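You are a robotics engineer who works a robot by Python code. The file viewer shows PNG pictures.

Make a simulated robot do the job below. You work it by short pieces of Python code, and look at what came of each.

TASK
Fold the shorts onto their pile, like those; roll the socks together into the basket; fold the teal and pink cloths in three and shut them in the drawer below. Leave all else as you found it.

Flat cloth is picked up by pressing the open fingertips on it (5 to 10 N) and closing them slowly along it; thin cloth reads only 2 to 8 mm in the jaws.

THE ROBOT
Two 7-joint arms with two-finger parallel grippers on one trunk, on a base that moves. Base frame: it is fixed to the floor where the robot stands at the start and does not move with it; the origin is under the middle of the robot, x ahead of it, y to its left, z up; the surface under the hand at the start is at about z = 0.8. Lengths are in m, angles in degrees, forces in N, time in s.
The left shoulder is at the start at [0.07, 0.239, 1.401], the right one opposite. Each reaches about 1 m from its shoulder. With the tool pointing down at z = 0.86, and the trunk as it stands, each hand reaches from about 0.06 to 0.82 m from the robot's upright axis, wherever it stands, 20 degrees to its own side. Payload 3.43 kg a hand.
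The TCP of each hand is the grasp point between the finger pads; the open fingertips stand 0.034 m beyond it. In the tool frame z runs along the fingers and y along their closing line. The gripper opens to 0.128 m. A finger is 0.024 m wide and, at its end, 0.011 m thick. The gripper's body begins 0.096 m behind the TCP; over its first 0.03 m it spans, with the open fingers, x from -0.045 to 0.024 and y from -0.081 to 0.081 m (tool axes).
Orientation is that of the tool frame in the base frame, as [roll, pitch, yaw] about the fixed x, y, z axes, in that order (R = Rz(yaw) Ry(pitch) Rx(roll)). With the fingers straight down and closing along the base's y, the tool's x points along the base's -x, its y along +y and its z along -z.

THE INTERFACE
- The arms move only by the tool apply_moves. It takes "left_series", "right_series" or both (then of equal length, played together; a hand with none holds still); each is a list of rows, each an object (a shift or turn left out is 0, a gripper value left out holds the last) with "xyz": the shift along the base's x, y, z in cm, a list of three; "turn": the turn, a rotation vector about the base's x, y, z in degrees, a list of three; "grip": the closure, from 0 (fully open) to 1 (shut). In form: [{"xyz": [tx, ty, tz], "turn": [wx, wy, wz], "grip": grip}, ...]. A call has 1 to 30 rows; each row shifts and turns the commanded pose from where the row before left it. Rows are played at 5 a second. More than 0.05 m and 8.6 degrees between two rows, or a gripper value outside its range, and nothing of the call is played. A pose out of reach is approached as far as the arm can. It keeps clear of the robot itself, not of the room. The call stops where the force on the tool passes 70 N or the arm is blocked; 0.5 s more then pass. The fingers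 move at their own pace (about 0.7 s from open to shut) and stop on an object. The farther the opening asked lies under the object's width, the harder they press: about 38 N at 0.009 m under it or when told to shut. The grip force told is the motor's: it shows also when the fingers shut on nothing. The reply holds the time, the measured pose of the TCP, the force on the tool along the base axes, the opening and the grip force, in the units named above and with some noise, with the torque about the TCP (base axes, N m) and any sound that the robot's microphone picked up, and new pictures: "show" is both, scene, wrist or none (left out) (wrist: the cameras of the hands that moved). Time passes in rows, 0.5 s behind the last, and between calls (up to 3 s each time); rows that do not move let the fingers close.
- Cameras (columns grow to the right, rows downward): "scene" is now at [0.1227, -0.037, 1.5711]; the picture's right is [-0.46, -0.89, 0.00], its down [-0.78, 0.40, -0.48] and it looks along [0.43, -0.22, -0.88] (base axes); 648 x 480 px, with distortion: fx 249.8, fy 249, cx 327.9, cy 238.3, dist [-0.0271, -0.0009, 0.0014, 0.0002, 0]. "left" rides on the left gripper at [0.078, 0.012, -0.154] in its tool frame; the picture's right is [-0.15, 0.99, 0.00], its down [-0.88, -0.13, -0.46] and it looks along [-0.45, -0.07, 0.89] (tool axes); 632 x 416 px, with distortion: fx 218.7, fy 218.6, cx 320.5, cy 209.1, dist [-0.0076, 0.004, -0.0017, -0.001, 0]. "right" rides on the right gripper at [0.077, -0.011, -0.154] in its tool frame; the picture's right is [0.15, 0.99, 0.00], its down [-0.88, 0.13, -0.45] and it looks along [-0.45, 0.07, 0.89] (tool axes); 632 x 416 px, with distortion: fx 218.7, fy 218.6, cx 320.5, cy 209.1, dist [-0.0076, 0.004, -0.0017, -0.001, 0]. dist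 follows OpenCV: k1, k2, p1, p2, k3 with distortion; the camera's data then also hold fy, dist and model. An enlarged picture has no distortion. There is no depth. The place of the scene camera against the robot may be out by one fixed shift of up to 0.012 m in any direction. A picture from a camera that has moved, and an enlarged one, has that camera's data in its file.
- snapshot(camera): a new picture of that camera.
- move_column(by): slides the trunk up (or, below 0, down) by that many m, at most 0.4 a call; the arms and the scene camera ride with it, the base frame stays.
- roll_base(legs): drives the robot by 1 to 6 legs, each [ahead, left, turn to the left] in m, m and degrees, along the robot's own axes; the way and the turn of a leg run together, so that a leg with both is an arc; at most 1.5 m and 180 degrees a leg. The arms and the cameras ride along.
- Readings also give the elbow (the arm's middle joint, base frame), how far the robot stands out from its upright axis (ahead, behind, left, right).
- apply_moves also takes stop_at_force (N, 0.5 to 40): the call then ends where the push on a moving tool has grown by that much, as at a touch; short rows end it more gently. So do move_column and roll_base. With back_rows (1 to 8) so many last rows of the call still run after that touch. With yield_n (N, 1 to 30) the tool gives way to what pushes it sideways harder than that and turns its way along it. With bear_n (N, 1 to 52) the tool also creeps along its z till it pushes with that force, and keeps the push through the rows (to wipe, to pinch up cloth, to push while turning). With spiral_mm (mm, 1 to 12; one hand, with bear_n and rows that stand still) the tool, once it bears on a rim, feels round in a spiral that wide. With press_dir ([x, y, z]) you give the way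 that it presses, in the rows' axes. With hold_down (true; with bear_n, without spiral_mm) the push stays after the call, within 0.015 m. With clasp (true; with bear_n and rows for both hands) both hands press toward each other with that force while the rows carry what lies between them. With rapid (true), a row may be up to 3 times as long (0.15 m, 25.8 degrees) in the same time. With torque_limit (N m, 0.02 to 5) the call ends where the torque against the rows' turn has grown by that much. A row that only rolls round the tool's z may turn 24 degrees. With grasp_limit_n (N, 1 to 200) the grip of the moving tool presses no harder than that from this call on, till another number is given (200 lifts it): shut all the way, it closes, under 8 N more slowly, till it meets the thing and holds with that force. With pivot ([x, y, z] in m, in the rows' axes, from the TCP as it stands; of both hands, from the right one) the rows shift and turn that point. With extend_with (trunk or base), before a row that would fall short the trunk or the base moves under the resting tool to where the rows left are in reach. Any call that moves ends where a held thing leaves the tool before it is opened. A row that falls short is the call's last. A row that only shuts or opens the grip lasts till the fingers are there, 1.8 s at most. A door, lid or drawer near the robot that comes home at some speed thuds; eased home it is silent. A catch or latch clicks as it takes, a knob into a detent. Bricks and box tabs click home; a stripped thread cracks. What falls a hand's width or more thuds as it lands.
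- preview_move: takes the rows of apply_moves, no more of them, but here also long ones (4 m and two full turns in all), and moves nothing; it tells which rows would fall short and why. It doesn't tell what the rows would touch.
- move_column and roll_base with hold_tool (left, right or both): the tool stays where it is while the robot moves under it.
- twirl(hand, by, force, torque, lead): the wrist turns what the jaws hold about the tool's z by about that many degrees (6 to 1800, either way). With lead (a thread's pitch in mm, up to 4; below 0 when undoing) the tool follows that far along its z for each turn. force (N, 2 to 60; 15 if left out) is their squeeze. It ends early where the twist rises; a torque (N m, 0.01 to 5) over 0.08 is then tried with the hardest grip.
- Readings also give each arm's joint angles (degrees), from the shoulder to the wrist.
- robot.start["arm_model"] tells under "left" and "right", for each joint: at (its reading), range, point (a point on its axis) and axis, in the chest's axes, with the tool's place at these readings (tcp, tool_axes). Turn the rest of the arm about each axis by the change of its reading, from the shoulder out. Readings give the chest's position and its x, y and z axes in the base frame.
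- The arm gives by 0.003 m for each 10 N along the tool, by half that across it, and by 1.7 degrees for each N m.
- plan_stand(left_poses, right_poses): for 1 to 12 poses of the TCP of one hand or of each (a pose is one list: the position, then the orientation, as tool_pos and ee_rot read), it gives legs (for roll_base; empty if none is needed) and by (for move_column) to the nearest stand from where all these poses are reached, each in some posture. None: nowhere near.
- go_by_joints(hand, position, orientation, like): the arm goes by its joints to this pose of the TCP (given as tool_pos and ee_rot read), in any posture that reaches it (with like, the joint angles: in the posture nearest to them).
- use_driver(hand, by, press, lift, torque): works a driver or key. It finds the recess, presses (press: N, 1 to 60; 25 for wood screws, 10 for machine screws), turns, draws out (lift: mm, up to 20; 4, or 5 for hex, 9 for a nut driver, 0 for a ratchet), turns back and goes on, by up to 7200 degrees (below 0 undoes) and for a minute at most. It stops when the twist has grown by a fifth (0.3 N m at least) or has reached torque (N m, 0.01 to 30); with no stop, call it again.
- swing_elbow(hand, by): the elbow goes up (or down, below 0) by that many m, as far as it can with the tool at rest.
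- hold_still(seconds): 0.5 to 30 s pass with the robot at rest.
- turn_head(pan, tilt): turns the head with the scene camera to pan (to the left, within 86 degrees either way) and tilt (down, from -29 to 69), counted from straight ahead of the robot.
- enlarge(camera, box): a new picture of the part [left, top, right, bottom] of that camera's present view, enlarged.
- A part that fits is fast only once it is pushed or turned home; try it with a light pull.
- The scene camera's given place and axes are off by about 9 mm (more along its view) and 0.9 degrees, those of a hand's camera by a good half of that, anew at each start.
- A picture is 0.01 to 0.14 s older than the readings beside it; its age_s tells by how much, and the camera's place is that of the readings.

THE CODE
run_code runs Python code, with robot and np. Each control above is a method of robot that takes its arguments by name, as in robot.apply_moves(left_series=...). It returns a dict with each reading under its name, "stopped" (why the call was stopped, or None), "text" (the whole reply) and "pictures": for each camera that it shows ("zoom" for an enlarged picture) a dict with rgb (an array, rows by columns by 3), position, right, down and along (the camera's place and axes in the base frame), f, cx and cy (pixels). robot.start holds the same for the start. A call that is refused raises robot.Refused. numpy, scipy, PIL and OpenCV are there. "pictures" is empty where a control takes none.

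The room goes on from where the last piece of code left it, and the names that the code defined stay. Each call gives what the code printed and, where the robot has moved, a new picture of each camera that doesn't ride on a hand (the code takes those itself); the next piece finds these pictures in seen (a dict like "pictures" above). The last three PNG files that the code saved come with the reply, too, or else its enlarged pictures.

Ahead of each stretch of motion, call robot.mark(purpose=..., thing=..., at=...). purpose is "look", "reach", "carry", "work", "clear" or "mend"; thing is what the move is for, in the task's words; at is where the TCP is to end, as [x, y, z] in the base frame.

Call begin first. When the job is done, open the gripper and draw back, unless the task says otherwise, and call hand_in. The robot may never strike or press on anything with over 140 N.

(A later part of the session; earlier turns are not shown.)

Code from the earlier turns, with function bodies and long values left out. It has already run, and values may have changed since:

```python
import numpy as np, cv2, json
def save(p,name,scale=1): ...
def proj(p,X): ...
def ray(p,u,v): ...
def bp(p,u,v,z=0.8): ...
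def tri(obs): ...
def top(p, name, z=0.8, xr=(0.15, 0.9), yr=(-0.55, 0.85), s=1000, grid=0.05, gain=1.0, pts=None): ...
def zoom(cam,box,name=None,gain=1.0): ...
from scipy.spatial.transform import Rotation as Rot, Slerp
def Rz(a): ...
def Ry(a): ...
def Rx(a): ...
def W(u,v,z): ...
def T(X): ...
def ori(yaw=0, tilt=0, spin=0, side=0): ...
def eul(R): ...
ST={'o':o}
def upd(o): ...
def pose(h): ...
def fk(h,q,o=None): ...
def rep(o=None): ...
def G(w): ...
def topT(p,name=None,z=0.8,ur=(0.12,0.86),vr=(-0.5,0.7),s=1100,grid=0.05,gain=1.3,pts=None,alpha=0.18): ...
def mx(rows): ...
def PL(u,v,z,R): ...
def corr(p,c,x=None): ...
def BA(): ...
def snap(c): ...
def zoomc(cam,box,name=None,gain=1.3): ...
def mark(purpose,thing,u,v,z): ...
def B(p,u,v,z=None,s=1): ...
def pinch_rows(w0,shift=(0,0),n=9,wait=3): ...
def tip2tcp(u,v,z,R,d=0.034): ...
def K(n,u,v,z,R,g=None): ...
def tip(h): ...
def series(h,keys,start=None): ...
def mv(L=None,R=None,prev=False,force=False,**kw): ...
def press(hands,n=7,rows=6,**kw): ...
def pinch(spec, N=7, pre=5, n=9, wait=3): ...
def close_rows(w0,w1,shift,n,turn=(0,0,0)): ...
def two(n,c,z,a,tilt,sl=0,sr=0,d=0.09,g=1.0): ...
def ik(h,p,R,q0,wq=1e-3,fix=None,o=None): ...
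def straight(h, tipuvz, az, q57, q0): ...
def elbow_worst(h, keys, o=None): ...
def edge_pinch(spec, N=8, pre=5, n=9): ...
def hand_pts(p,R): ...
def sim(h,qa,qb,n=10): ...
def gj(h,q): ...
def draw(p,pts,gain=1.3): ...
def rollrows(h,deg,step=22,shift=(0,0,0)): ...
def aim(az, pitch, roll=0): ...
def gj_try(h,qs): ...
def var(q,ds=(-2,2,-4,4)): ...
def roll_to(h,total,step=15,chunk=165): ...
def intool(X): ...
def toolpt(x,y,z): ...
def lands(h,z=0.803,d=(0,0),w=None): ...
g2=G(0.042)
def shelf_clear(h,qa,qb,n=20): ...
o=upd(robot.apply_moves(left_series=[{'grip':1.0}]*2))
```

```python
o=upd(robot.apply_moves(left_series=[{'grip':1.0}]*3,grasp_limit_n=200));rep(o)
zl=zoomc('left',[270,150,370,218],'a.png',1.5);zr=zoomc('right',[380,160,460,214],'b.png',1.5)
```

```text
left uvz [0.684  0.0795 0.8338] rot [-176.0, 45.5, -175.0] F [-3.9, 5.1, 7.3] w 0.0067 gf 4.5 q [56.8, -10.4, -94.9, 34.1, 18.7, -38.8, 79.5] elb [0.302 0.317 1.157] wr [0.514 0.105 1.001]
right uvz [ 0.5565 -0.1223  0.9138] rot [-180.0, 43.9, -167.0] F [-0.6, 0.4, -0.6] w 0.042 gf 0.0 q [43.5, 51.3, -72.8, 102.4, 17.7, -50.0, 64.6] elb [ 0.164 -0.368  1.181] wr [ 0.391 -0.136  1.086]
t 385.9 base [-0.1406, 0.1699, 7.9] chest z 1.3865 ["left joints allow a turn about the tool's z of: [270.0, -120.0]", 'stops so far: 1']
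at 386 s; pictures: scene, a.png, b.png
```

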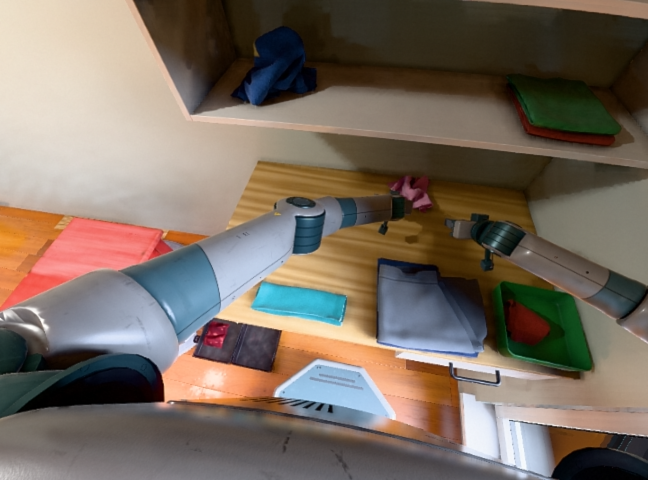

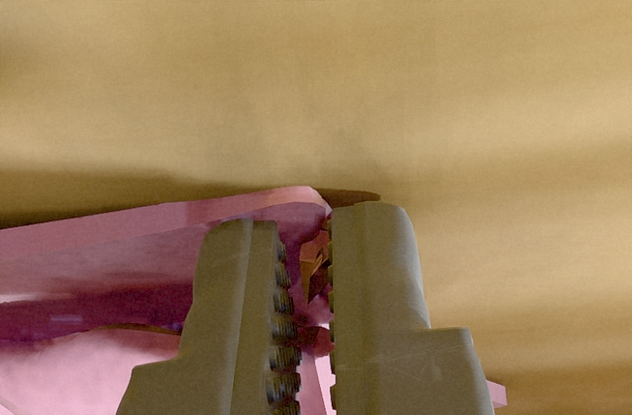

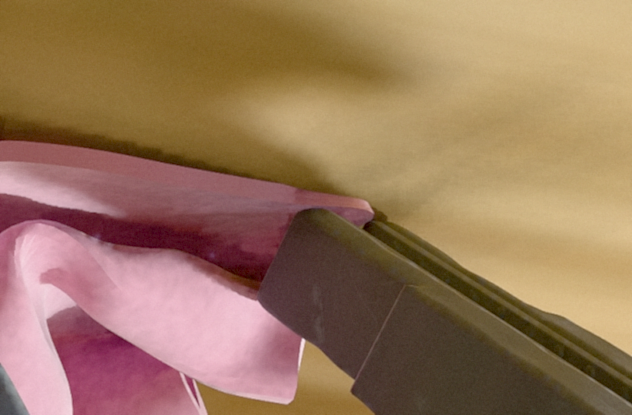

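```python
robot.mark(purpose='mend',thing='pink cloth',at=[float(a) for a in pose('left')[0]])
o=upd(robot.apply_moves(left_series=[{'grip':G(0.011)},{'grip':1.0},{'grip':1.0}]));rep(o)
zl=zoomc('left',[270,150,370,218],'a.png',1.5);zr=zoomc('right',[380,160,460,214],'b.png',1.5)
```

```text
left uvz [0.6849 0.0791 0.8348] rot [-176.1, 45.5, -175.0] F [-4.4, 1.9, 0.2] w 0.0045 gf 11.7 q [56.9, -10.2, -94.8, 34.5, 18.6, -39.0, 79.5] elb [0.303 0.318 1.157] wr [0.515 0.105 1.002]
right uvz [ 0.5567 -0.1225  0.9136] rot [-180.0, 43.9, -167.0] F [-0.4, 0.6, -0.7] w 0.042 gf 0.0 q [43.4, 51.4, -72.8, 102.5, 17.6, -50.1, 64.6] elb [ 0.164 -0.369  1.181] wr [ 0.39  -0.136  1.085]
t 392.6 base [-0.1406, 0.1699, 7.9] chest z 1.3864 ["left joints allow a turn about the tool's z of: [270.0, -120.0]", 'stops so far: 1']
at 393 s; pictures: scene, a.png, b.png
```

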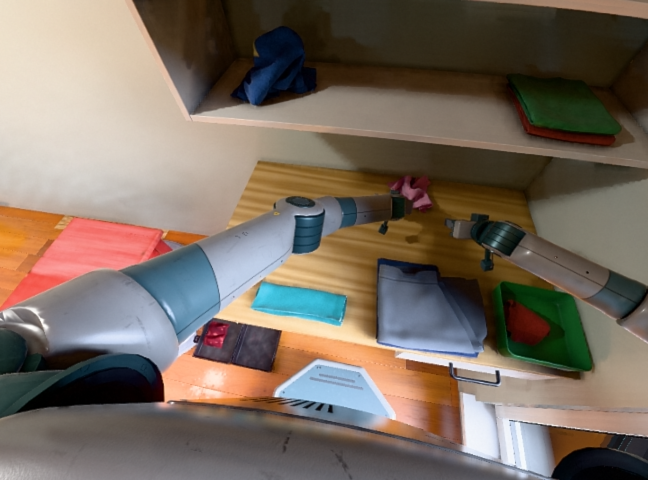

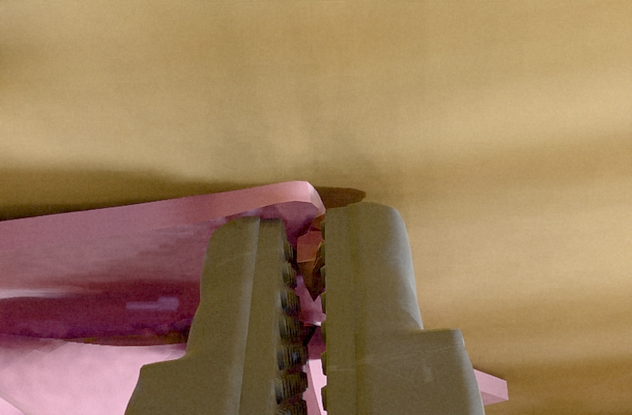

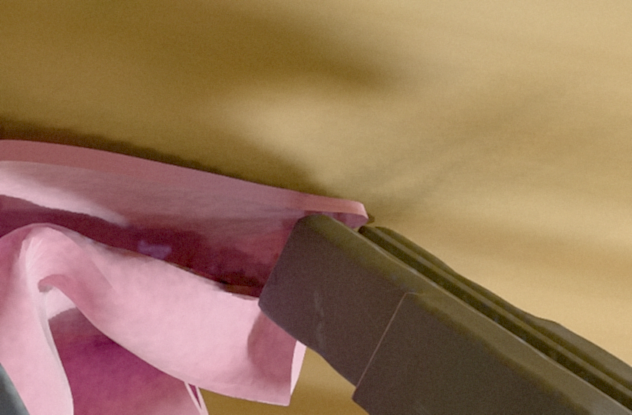

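```python
Lk=[K(3,0.695,0.105,0.84,ori(-4,45,side=-4),1.0),K(7,0.615,0.265,0.85,ori(-10,42,spin=10,side=-10),1.0)]
mark('work','pink cloth',*Lk[-1][1])
mv(L=Lk)
zs=zoomc('scene',[320,150,460,255]);topT(zs,'a.png',z=0.805,ur=(0.54,0.88),vr=(-0.14,0.32),s=1900,grid=0.02)
zl=zoomc('left',[180,100,420,258],'b.png',1.4);zr=zoomc('right',[300,100,560,270],'c.png',1.4);print(tip('left'))
```

```text
left uvz [0.5911 0.2738 0.8718] rot [-161.6, 39.0, -169.4] F [-3.8, 1.6, -1.2] w 0.0042 gf 10.4 q [56.5, 29.6, -92.1, 87.8, 21.4, -42.4, 82.5] elb [0.28  0.61  1.171] wr [0.444 0.342 1.048]
right uvz [ 0.5567 -0.122   0.9136] rot [-180.0, 43.9, -167.0] F [0.0, 0.6, -0.4] w 0.042 gf 0.1 q [43.4, 51.4, -72.8, 102.3, 17.6, -49.9, 64.6] elb [ 0.164 -0.367  1.182] wr [ 0.391 -0.136  1.086]
t 395.1 base [-0.1406, 0.1699, 7.9] chest z 1.387 ["left joints allow a turn about the tool's z of: [320.0, -170.0]", 'stops so far: 1']
[0.6119 0.2641 0.8467]
at 395 s; pictures: scene, a.png, b.png, c.png
```

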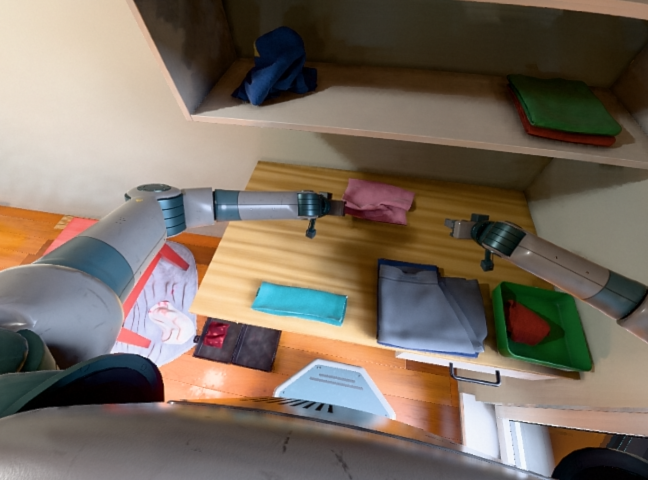

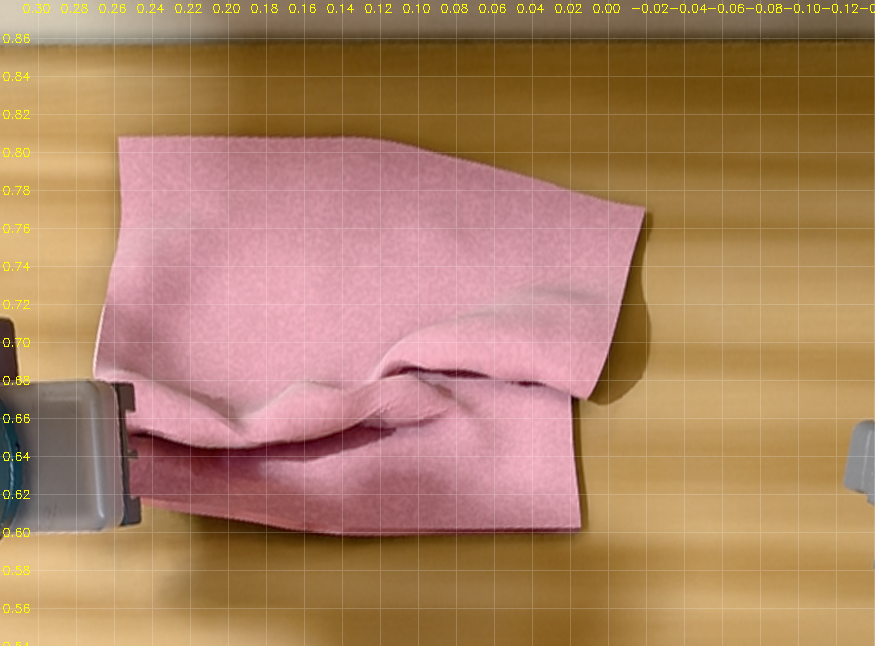

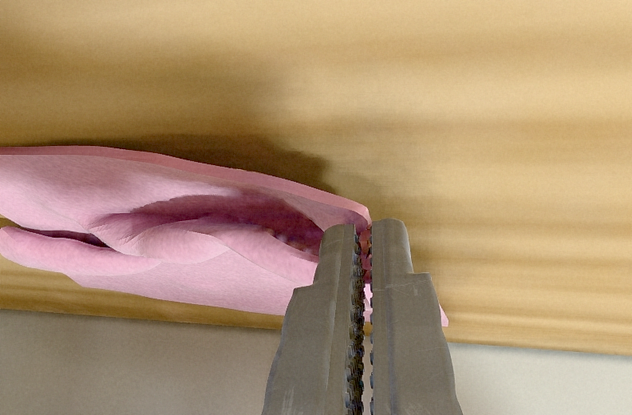

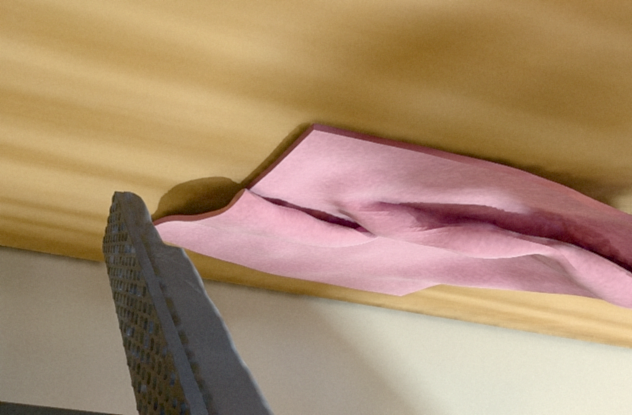

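```python
print(B(zs,*proj(zs,W(0.602,0.014,0.805))),B(zr,312,127,z=0.805))
Rr=ori(2,42,side=3)
mark('reach','pink cloth',*tip2tcp(0.628,0.025,0.81,Rr))
mv(R=[K(6,0.624,0.024,0.832,Rr,g2)])
zr=zoomc('right',[220,100,420,235]);save(draw(zr,lands('right',d=(0.004,0)),1.3),'a.png');print(tip('right'),np.round(lands('right',d=(0.004,0)),3))
```

```text
[0.6039 0.0138 0.803 ] [0.602  0.0144 0.805 ]
left uvz [0.5912 0.2751 0.871 ] rot [-161.7, 39.0, -169.3] F [-3.5, 1.6, -1.2] w 0.0042 gf 10.9 q [56.6, 29.7, -92.2, 87.9, 21.4, -42.6, 82.5] elb [0.28  0.612 1.171] wr [0.444 0.343 1.047]
right uvz [0.6012 0.0223 0.8572] rot [176.7, 42.2, -170.2] F [-0.7, 0.3, -0.3] w 0.042 gf 0.0 q [43.7, 31.1, -73.0, 87.5, 13.7, -54.2, 66.6] elb [ 0.228 -0.246  1.116] wr [0.441 0.004 1.034]
t 396.9 base [-0.1406, 0.1699, 7.9] chest z 1.386 ["right joints allow a turn about the tool's z of: [170.0, -300.0]", 'stops so far: 1']
[0.6239 0.025  0.8321] [[0.622 0.004 0.803]
 [0.619 0.046 0.803]]
at 397 s; pictures: scene, a.png
```

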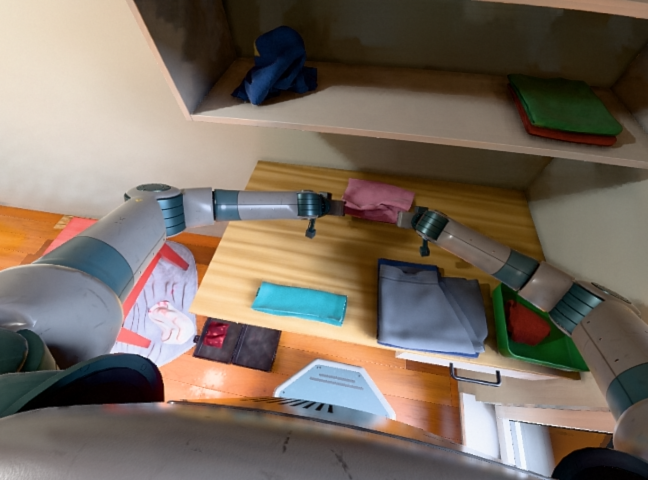

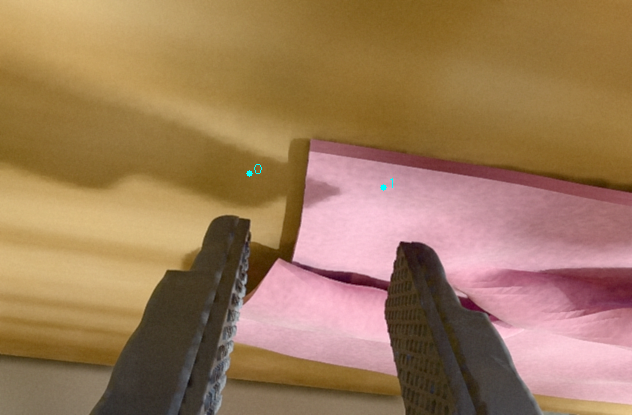

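```python
mv(R=[K(3,0.627,0.028,0.812,Rr)])
edge_pinch({'right':(0.042,(0.0,0.017),(0,0,0))},N=7,pre=4,n=6)
zr=zoomc('right',[240,120,400,228],'a.png',1.3);print(tip('right'))
```

```text
left uvz [0.5913 0.275  0.871 ] rot [-161.7, 39.0, -169.3] F [-3.2, 2.0, -1.1] w 0.0042 gf 10.4 q [56.5, 29.7, -92.2, 87.8, 21.4, -42.5, 82.5] elb [0.28  0.612 1.171] wr [0.444 0.343 1.047]
right uvz [0.6045 0.0255 0.8373] rot [177.1, 42.2, -170.3] F [-0.3, 0.6, -0.4] w 0.042 gf 0.0 q [43.3, 29.4, -74.2, 83.7, 12.1, -52.1, 67.9] elb [ 0.23  -0.234  1.11 ] wr [0.444 0.009 1.014]
t 397.9 base [-0.1406, 0.1699, 7.9] chest z 1.3869 ["right joints allow a turn about the tool's z of: [170.0, -300.0]", 'stops so far: 1']
left uvz [0.5908 0.275  0.8714] rot [-161.7, 39.0, -169.3] F [-3.9, 2.1, -1.1] w 0.0042 gf 10.0 q [56.5, 29.7, -92.2, 87.7, 21.5, -42.4, 82.5] elb [0.279 0.612 1.171] wr [0.443 0.344 1.047]
right uvz [0.6044 0.041  0.8354] rot [176.7, 42.5, -170.7] F [0.0, -2.1, 7.5] w 0.0039 gf 30.5 q [42.8, 27.5, -73.6, 82.8, 11.0, -52.6, 68.2] elb [ 0.23  -0.221  1.104] wr [0.443 0.025 1.011]
t 400.7 base [-0.1406, 0.1699, 7.9] chest z 1.3869 ["right joints allow a turn about the tool's z of: [170.0, -300.0]", 'stops so far: 1']
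[0.6273 0.0435 0.8104]
at 401 s; pictures: scene, a.png
```

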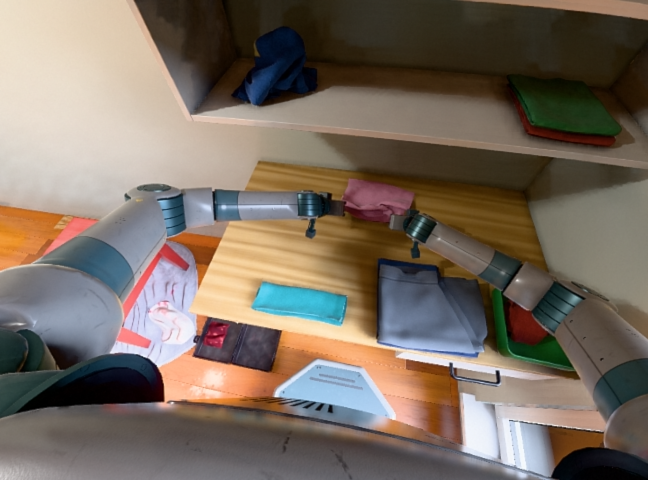

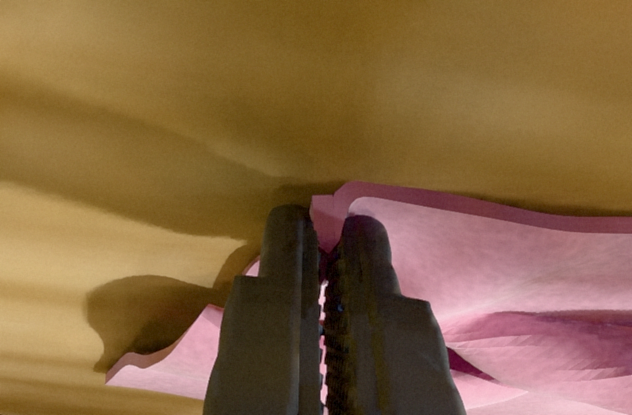

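```python
from scipy.spatial.transform import Slerp
def sl(Ra,Rb,s): return Slerp([0,1],Rot.from_matrix([Ra,Rb]))(s).as_matrix()
def key_clear(ks):
    out=[]
    for k in ks:
        H=hand_pts(W(*k[1]),k[2]);w=np.array(k[1])-0.238*T(k[2][:,2])
        d=np.hypot(np.maximum(0.547-H[:,0],0),np.maximum(1.19-H[:,2],0)).min()
        out.append((round(float(min(d,np.hypot(max(0.547-w[0],0),max(1.19-w[2],0))-0.055)),3),round(float(H[:,2].min()),3)))
    return out
Rl0=pose('left')[1];Rr0=pose('right')[1]
Rl1=ori(0,24,spin=88,side=-40);Rr1=ori(0,24,spin=-88,side=40)
Lk=[K(5,0.58,0.32,0.905,sl(Rl0,Rl1,0.25),1.0),K(6,0.515,0.425,0.995,sl(Rl0,Rl1,0.72),1.0),K(4,0.485,0.452,1.04,Rl1,1.0)]
Rk=[K(5,0.585,0.095,0.895,sl(Rr0,Rr1,0.25),1.0),K(6,0.515,0.197,0.995,sl(Rr0,Rr1,0.72),1.0),K(4,0.485,0.222,1.04,Rr1,1.0)]
print(key_clear(Lk),key_clear(Rk))
L2=[K(8,0.33,0.452,0.895,ori(0,12,spin=88,side=-40),1.0),K(6,0.42,0.452,0.825,ori(0,-8,spin=88,side=-40),1.0)]
R2=[K(8,0.33,0.222,0.895,ori(0,12,spin=-88,side=40),1.0),K(6,0.42,0.222,0.825,ori(0,-8,spin=-88,side=40),1.0)]
mv(L=Lk+L2,R=Rk+R2,prev=True)
```

```text
[(0.071, 0.886), (0.049, 0.972), (0.035, 1.023)] [(0.073, 0.882), (0.046, 0.973), (0.035, 1.023)]
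29 {'left_series': (3.43, 7.55), 'right_series': (3.43, 8.01)} every row is in reach
at 401 s; pictures: scene
```

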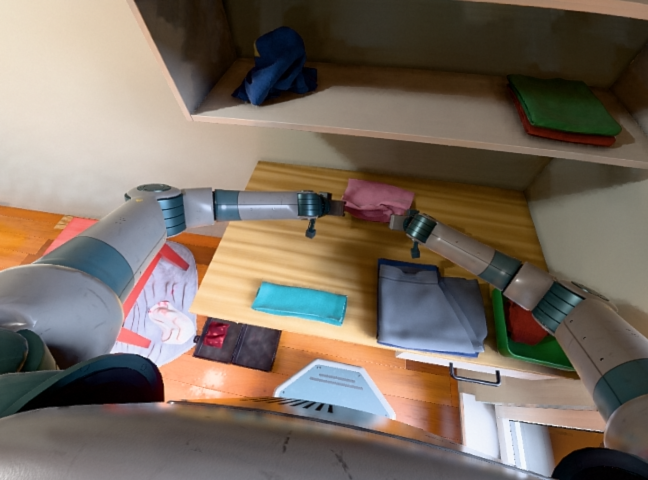

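```python
mark('carry','pink cloth',*Lk[-1][1])
mv(L=Lk,R=Rk)
ps=snap('scene');pl=snap('left');pr=snap('right')
zs=zoomc('scene',[230,140,400,270],'a.png');save(pl,'b.png',1.4);save(pr,'c.png',1.4);print(tip('left'),tip('right'))
```

```text
left uvz [0.4751 0.4733 1.0628] rot [-148.6, -35.1, -103.2] F [-2.9, 1.9, 0.1] w 0.0039 gf 8.6 q [58.9, 67.7, -74.9, 107.8, 101.8, -40.5, 104.4] elb [0.125 0.814 1.293] wr [0.399 0.626 1.229]
right uvz [0.4741 0.2017 1.061 ] rot [148.1, -35.2, 119.6] F [1.4, 1.8, -1.1] w 0.0036 gf 30.6 q [32.6, 18.0, -36.2, 113.6, 49.7, -79.9, 132.3] elb [ 0.201 -0.164  1.053] wr [0.397 0.049 1.227]
t 404.9 base [-0.1406, 0.1699, 7.9] chest z 1.3862 ["left joints allow a turn about the tool's z of: [280.0, -70.0]", "right joints allow a turn about the tool's z of: [60.0, -360.0]", 'stops so far: 1']
[0.4856 0.4514 1.0391] [0.4847 0.2239 1.0374]
at 405 s; pictures: scene, a.png, b.png, c.png
```

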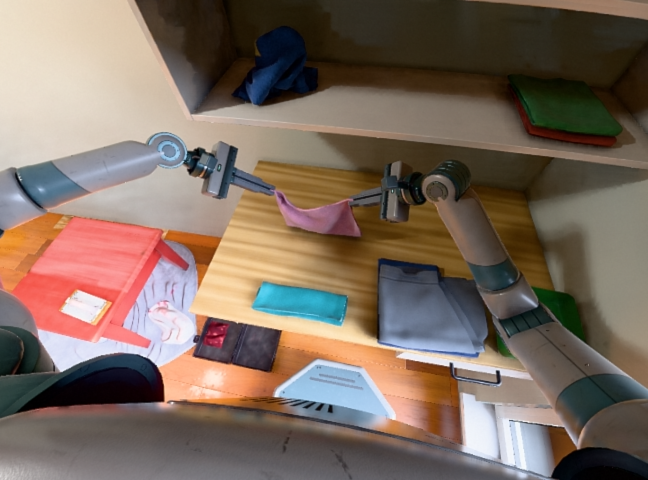

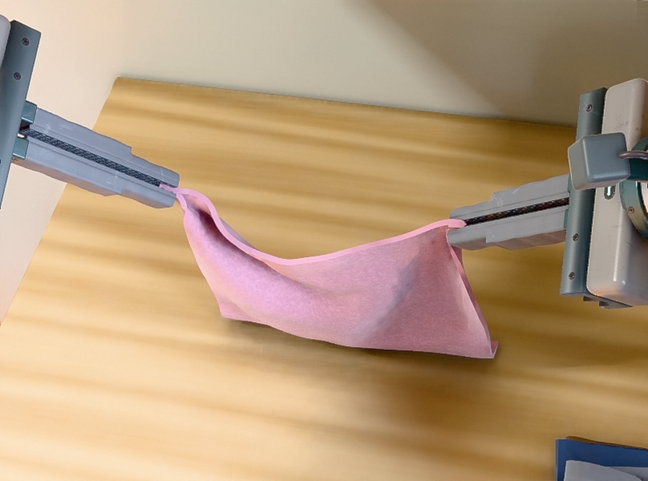

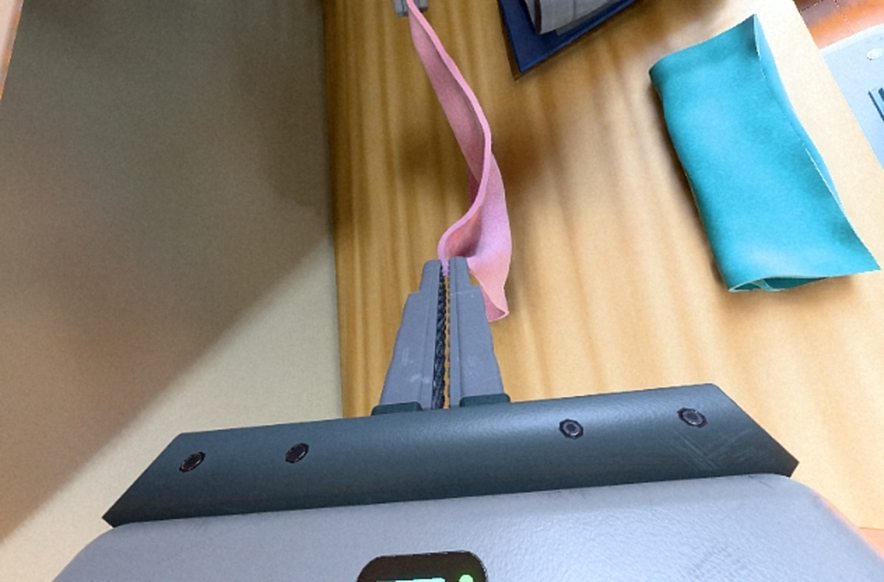

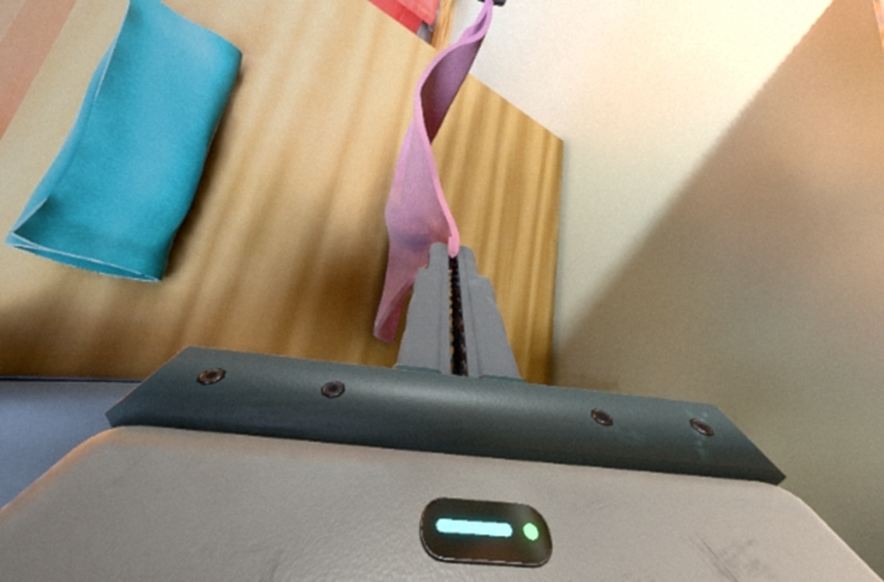

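```python
print('BR',B(zs,493,357),B(zs,496,342),B(pr,392/1.4,342/1.4),B(pr,374/1.4,336/1.4))
print('BL',B(zs,222,317),B(pl,490/1.4,320/1.4),B(pl,508/1.4,315/1.4))
# top edge: match scene polyline with left-camera polyline by epipolar search
S=[(178,191),(195,193),(208,204),(222,230),(250,250),(288,262),(340,253),(400,236),(447,223)]
Lc=np.array([(441,258),(441,240),(455,226),(477,205),(488,170),(489,140),(481,110),(462,78),(436,38),(411,3)])/1.4
Ld=np.vstack([np.linspace(Lc[i],Lc[i+1],20) for i in range(len(Lc)-1)])
Rc=np.array([(453,245),(447,215),(432,170),(420,125),(418,90),(432,66),(458,45),(480,25),(489,5)])/1.4
Rd=np.vstack([np.linspace(Rc[i],Rc[i+1],20) for i in range(len(Rc)-1)])
P=[]
for s in S:
    best=None
    for l in Ld[::2]:
        X,e=tri([(zs,*s),(pl,*l)]);er=np.linalg.norm(e[1])+np.min(np.linalg.norm(Rd-proj(pr,X),axis=1))
        if best is None or er<best[0]: best=(er,T(X))
    P.append(best[1]);print(s,round(best[0],1),np.round(best[1],3))
P=np.array(P);print(np.linalg.norm(np.diff(P,axis=0),axis=1).sum(),np.linalg.norm(P[0]-P[-1]))
zl=zoomc('left',[280,140,380,240],'a.png');zr=zoomc('right',[260,130,360,250],'b.png')
```

```text
BR [0.5248 0.1786 0.803 ] [0.543  0.1775 0.803 ] [0.545  0.1824 0.803 ] [0.5187 0.1861 0.803 ]
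BL [0.5271 0.4563 0.803 ] [0.5534 0.4494 0.803 ] [0.5259 0.4476 0.803 ]
(178, 191) 7.5 [0.481 0.44  1.045]
(195, 193) 3.2 [0.482 0.427 1.042]
(208, 204) 2.3 [0.476 0.417 1.036]
(222, 230) 4.7 [0.466 0.404 1.023]
(250, 250) 3.0 [0.455 0.38  1.015]
(288, 262) 0.7 [0.482 0.362 0.966]
(340, 253) 0.9 [0.568 0.338 0.878]
(400, 236) 8.4 [0.464 0.265 1.042]
(447, 223) 7.9 [0.475 0.232 1.049]
0.5020459428496027 0.20771025874414037
at 405 s; pictures: a.png, b.png
```

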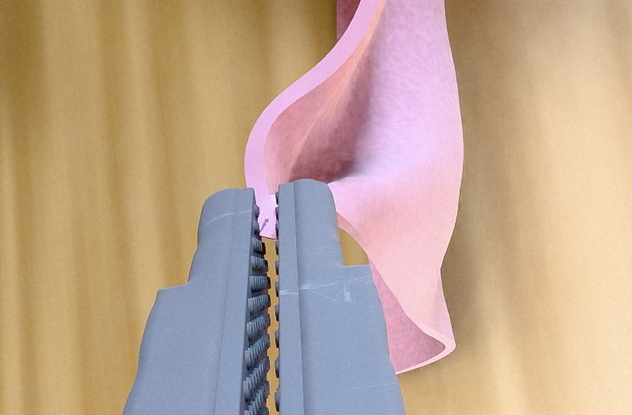

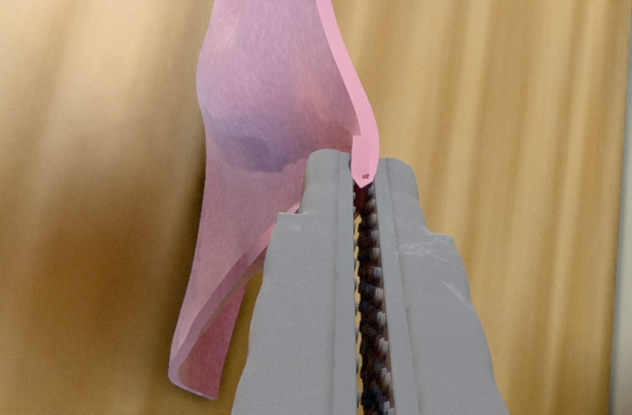

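```python
L2=[K(4,0.445,0.450,1.005,ori(0,22,spin=88,side=-41),1.0),K(7,0.345,0.449,0.90,ori(0,14,spin=88,side=-42),1.0),K(3,0.312,0.449,0.882,ori(0,12,spin=88,side=-42),1.0)]
R2=[K(4,0.445,0.203,1.005,ori(0,22,spin=-88,side=41),1.0),K(7,0.345,0.200,0.90,ori(0,14,spin=-88,side=42),1.0),K(3,0.312,0.200,0.882,ori(0,12,spin=-88,side=42),1.0)]
mark('work','pink cloth',*L2[-1][1])
mv(L=L2,R=R2)
zs=zoomc('scene',[230,190,400,320]);pl=snap('left');pr=snap('right')
topT(zs,'a.png',z=0.805,ur=(0.26,0.60),vr=(0.10,0.54),s=1900,grid=0.02);save(pl,'b.png',1.4);save(pr,'c.png',1.4);print(tip('left'),tip('right'))
```

```text
left uvz [0.3065 0.4716 0.9073] rot [-162.1, -40.1, -94.9] F [-2.0, 1.7, 0.9] w 0.0036 gf 8.6 q [40.6, 72.2, -84.1, 113.6, 100.5, -26.1, 99.4] elb [0.063 0.827 1.265] wr [0.265 0.629 1.08 ]
right uvz [0.3064 0.1771 0.9071] rot [162.6, -40.1, 110.9] F [2.0, 2.0, -1.1] w 0.0036 gf 30.6 q [8.3, 25.1, -38.6, 120.5, 46.8, -71.0, 131.3] elb [ 0.037 -0.213  0.999] wr [0.267 0.021 1.081]
t 408.2 base [-0.1406, 0.1699, 7.9] chest z 1.3864 ["left joints allow a turn about the tool's z of: [270.0, -120.0]", "right joints allow a turn about the tool's z of: [70.0, -360.0]", 'stops so far: 1']
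[0.3121 0.449  0.8826] [0.3117 0.1997 0.8823]
at 408 s; pictures: scene, a.png, b.png, c.png
```

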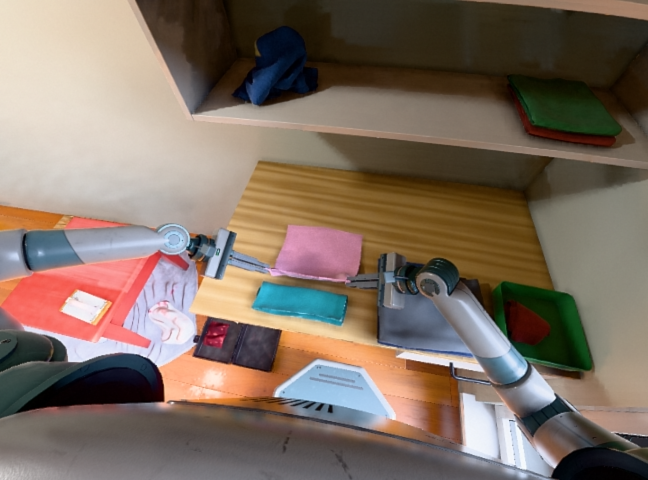

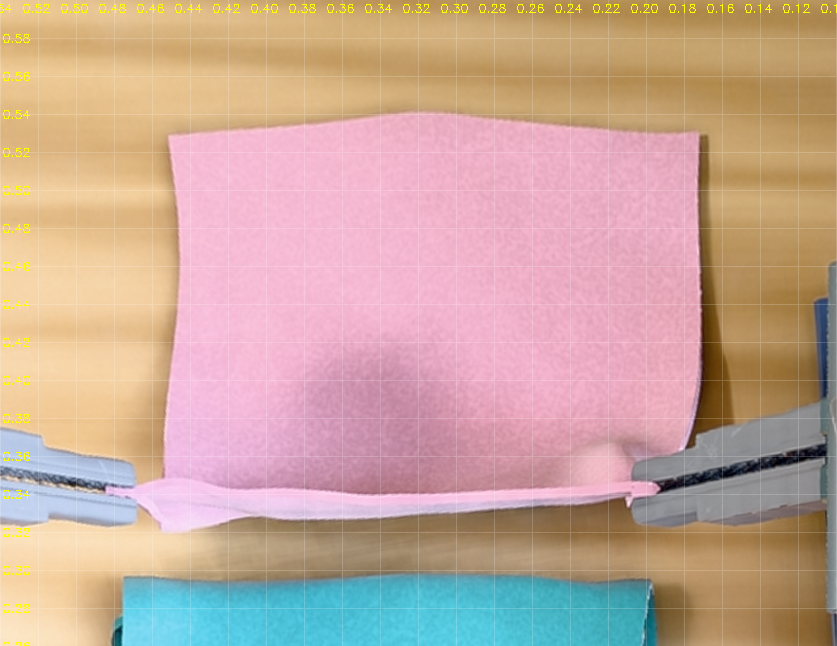

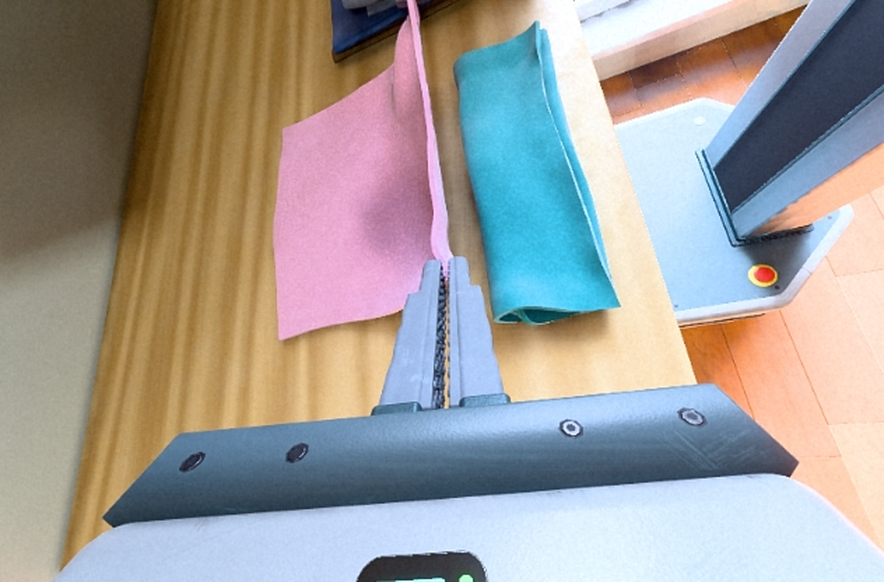

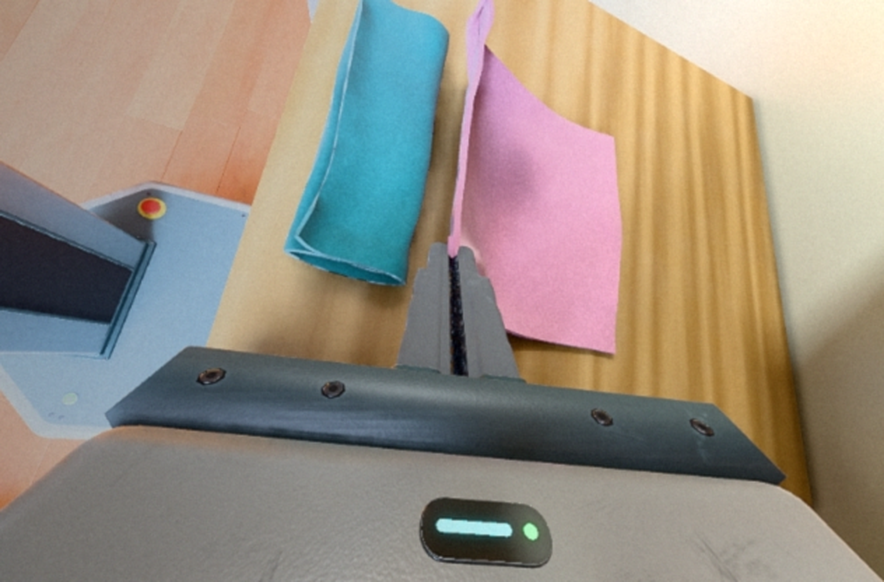

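```python
Rl3=ori(0,-8,spin=88,side=-40);Rr3=ori(0,-8,spin=-88,side=38)
L3=[K(3,0.358,0.446,0.880,ori(0,4,spin=88,side=-41),1.0),K(6,0.419,0.443,0.823,Rl3,1.0)]
R3=[K(3,0.358,0.197,0.880,ori(0,4,spin=-88,side=40),1.0),K(6,0.419,0.194,0.823,Rr3,1.0)]
print(key_clear(L3),key_clear(R3))
mark('work','pink cloth',*L3[-1][1])
mv(L=L3,R=R3)
zs=zoomc('scene',[230,190,400,320]);zl=zoomc('left',[170,30,470,260],'b.png',1.1);zr=zoomc('right',[190,30,490,260],'c.png',1.1)
topT(zs,'a.png',z=0.807,ur=(0.26,0.60),vr=(0.10,0.54),s=1900,grid=0.02);print(tip('left'),tip('right'))
```

```text
[(0.174, 0.876), (0.134, 0.818)] [(0.173, 0.876), (0.128, 0.818)]
left uvz [0.4233 0.4649 0.8484] rot [171.2, -39.9, -77.8] F [-2.1, 0.8, 1.3] w 0.0039 gf 8.8 q [49.3, 51.3, -82.3, 79.0, 116.0, -54.8, 96.3] elb [0.181 0.743 1.198] wr [0.445 0.617 1.028]
right uvz [0.4235 0.1726 0.8496] rot [-171.3, -38.1, 93.9] F [1.4, 1.2, -0.8] w 0.0036 gf 30.7 q [25.8, 16.5, -37.9, 85.7, 63.5, -80.1, 124.7] elb [ 0.16  -0.153  1.024] wr [0.447 0.027 1.036]
t 411.5 base [-0.1406, 0.1699, 7.9] chest z 1.3869 ["left joints allow a turn about the tool's z of: [270.0, -80.0]", "right joints allow a turn about the tool's z of: [70.0, -300.0]", 'stops so far: 1']
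[0.4197 0.443  0.8226] [0.4199 0.1937 0.8232]
at 411 s; pictures: scene, b.png, c.png, a.png
```

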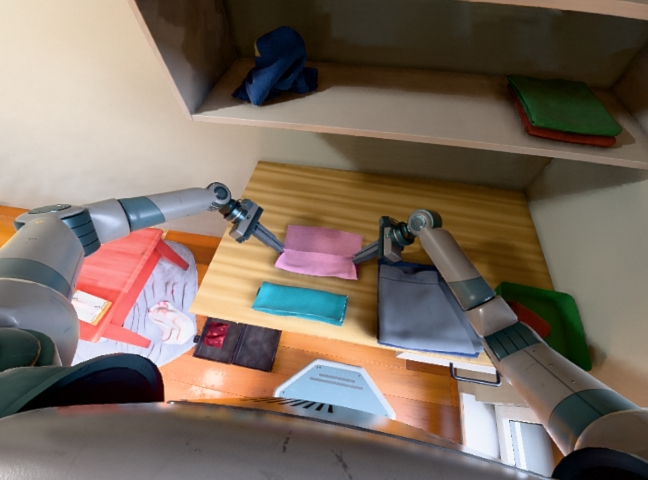

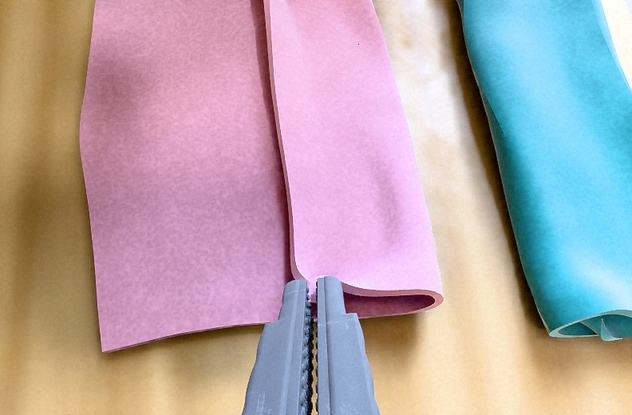

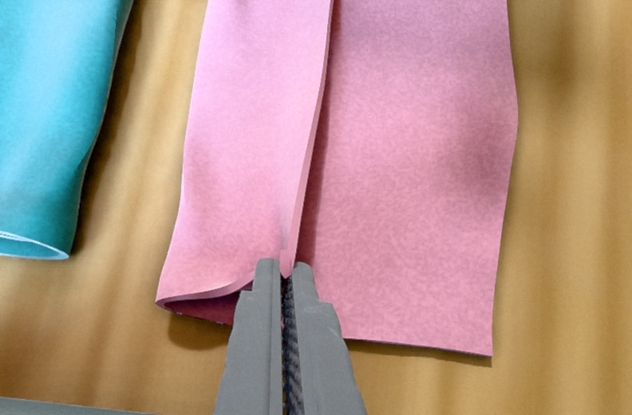

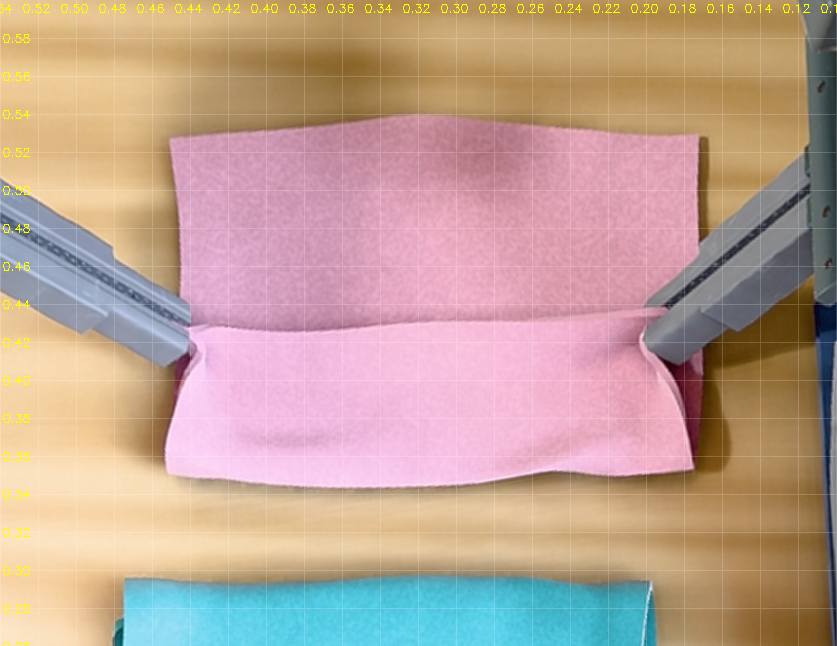

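```python
Rl2=ori(0,-4,spin=90,side=-30);Rr2=ori(0,-4,spin=-90,side=30)
g=G(0.041)
L4=[K(3,0.428,0.443,0.824,Rl3,(G(0.0),g)),K(3,0.447,0.447,0.866,sl(Rl3,Rl2,0.4),g),K(4,0.522,0.420,0.838,Rl2,g)]
R4=[K(3,0.428,0.194,0.824,Rr3,(G(0.0),g)),K(3,0.447,0.190,0.866,sl(Rr3,Rr2,0.4),g),K(4,0.522,0.203,0.838,Rr2,g)]
print(key_clear(L4),key_clear(R4))
mark('reach','pink cloth',*tip2tcp(0.522,0.42,0.81,Rl2))
mv(L=L4,R=R4)
def lands2(h,z=0.803,d=(0,0)):
    p,R=pose(h);w=ST['o'][h+'_width'];x=0.010*np.sign(-R[2,0])
    return [tuple(T(p+R@np.array([x,s*w/2,0.034]))[:2]+np.array(d))+(z,) for s in (-1,1)]
zs=zoomc('scene',[230,190,400,320]);zl=zoomc('left',[220,70,520,290]);zr=zoomc('right',[120,70,420,290])
save(draw(zl,lands2('left'),1.1),'b.png');save(draw(zr,lands2('right'),1.1),'c.png')
topT(zs,'a.png',z=0.807,ur=(0.26,0.60),vr=(0.10,0.54),s=1900,grid=0.02);print(tip('left'),tip('right'))
```

```text
[(0.128, 0.819), (0.075, 0.862), (0.062, 0.835)] [(0.123, 0.819), (0.072, 0.862), (0.062, 0.835)]
left uvz [0.5236 0.4369 0.8677] rot [175.3, -29.9, -80.2] F [-0.4, 0.7, 0.8] w 0.0406 gf 0.0 q [59.7, 40.8, -86.1, 68.8, 106.4, -58.6, 105.8] elb [0.256 0.684 1.213] wr [0.536 0.555 1.073]
right uvz [0.5235 0.1862 0.8668] rot [-175.3, -29.9, 96.0] F [1.3, 1.2, -1.2] w 0.0406 gf 0.0 q [39.3, 9.9, -41.6, 69.0, 58.6, -81.4, 123.1] elb [ 0.245 -0.102  1.073] wr [0.536 0.07  1.074]
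t 414.1 base [-0.1406, 0.1699, 7.9] chest z 1.3865 ["left joints allow a turn about the tool's z of: [270.0, -70.0]", "right joints allow a turn about the tool's z of: [70.0, -300.0]", 'stops so far: 1']
[0.5214 0.4199 0.8383] [0.5212 0.2032 0.8374]
at 414 s; pictures: scene, b.png, c.png, a.png
```

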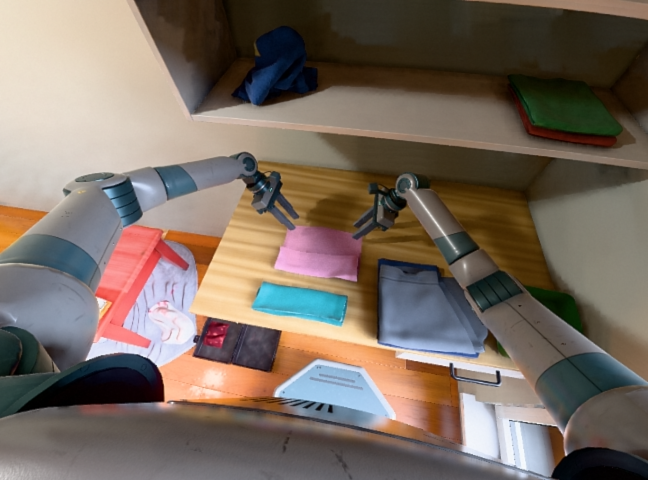

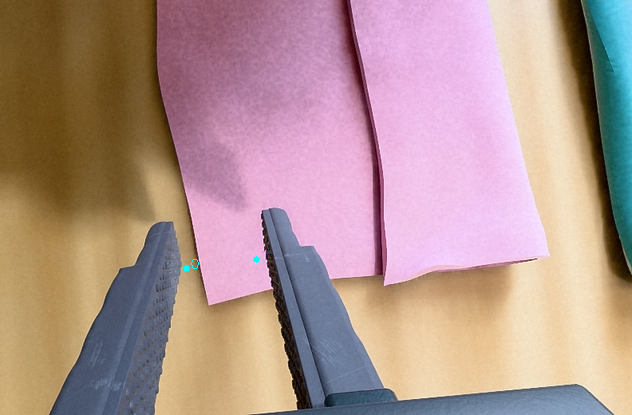

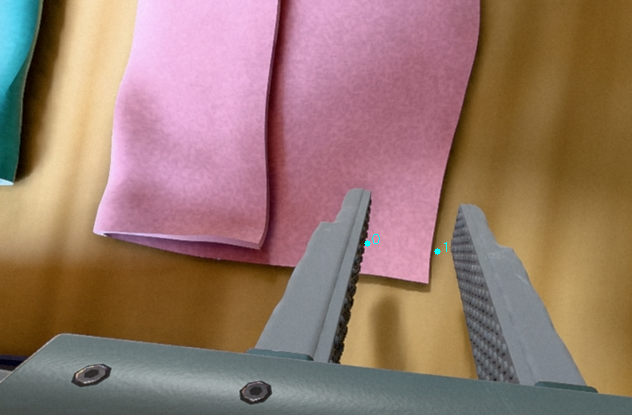

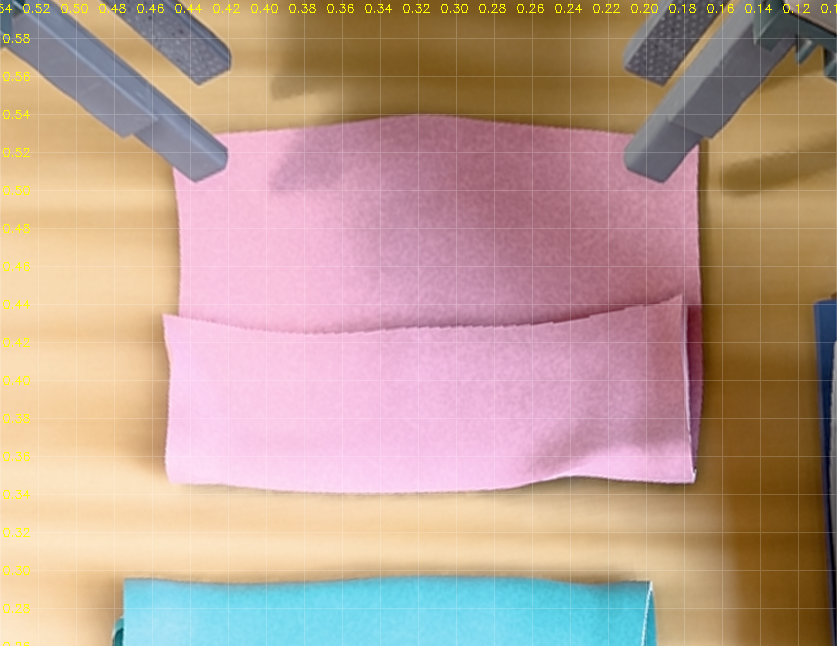

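```python
mv(L=[K(3,0.524,0.418,0.812,Rl2)],R=[K(3,0.527,0.206,0.812,Rr2)])
edge_pinch({'left':(0.041,(-0.016,0),(0,0,0)),'right':(0.041,(-0.016,0),(0,0,0))},N=7,pre=4,n=5)
zl=zoomc('left',[220,70,480,260],'b.png',1.1);zr=zoomc('right',[160,70,420,260],'c.png',1.1);print(tip('left'),tip('right'))
```

```text
left uvz [0.5269 0.4353 0.8407] rot [175.1, -30.0, -79.6] F [-1.7, 1.2, 1.0] w 0.0406 gf 0.0 q [57.5, 38.4, -85.3, 64.0, 106.8, -57.9, 103.0] elb [0.259 0.67  1.196] wr [0.539 0.554 1.046]
right uvz [0.5293 0.1886 0.8421] rot [-175.2, -29.8, 95.4] F [1.2, 1.0, -0.6] w 0.0406 gf 0.2 q [39.2, 8.4, -41.7, 63.8, 58.0, -78.6, 120.3] elb [ 0.246 -0.091  1.071] wr [0.541 0.072 1.048]
t 415.9 base [-0.1406, 0.1699, 7.9] chest z 1.3865 ["left joints allow a turn about the tool's z of: [270.0, -70.0]", "right joints allow a turn about the tool's z of: [70.0, -300.0]", 'stops so far: 1']
left uvz [0.5115 0.4345 0.8382] rot [175.3, -30.4, -79.4] F [1.2, 0.1, 7.0] w 0.0036 gf 38.0 q [56.4, 40.2, -85.2, 67.6, 105.8, -56.3, 104.6] elb [0.248 0.68  1.195] wr [0.522 0.555 1.043]
right uvz [0.5145 0.1892 0.8379] rot [-175.9, -30.3, 95.4] F [3.2, 2.8, 6.4] w 0.0036 gf 32.9 q [36.9, 9.4, -41.5, 67.5, 57.1, -78.1, 121.7] elb [ 0.231 -0.099  1.061] wr [0.524 0.07  1.043]
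t 418.6 base [-0.1406, 0.1699, 7.9] chest z 1.3865 ["left joints allow a turn about the tool's z of: [270.0, -70.0]", "right joints allow a turn about the tool's z of: [70.0, -300.0]", 'stops so far: 1']
[0.5095 0.4173 0.809 ] [0.5128 0.2064 0.8086]
at 419 s; pictures: scene, b.png, c.png
```

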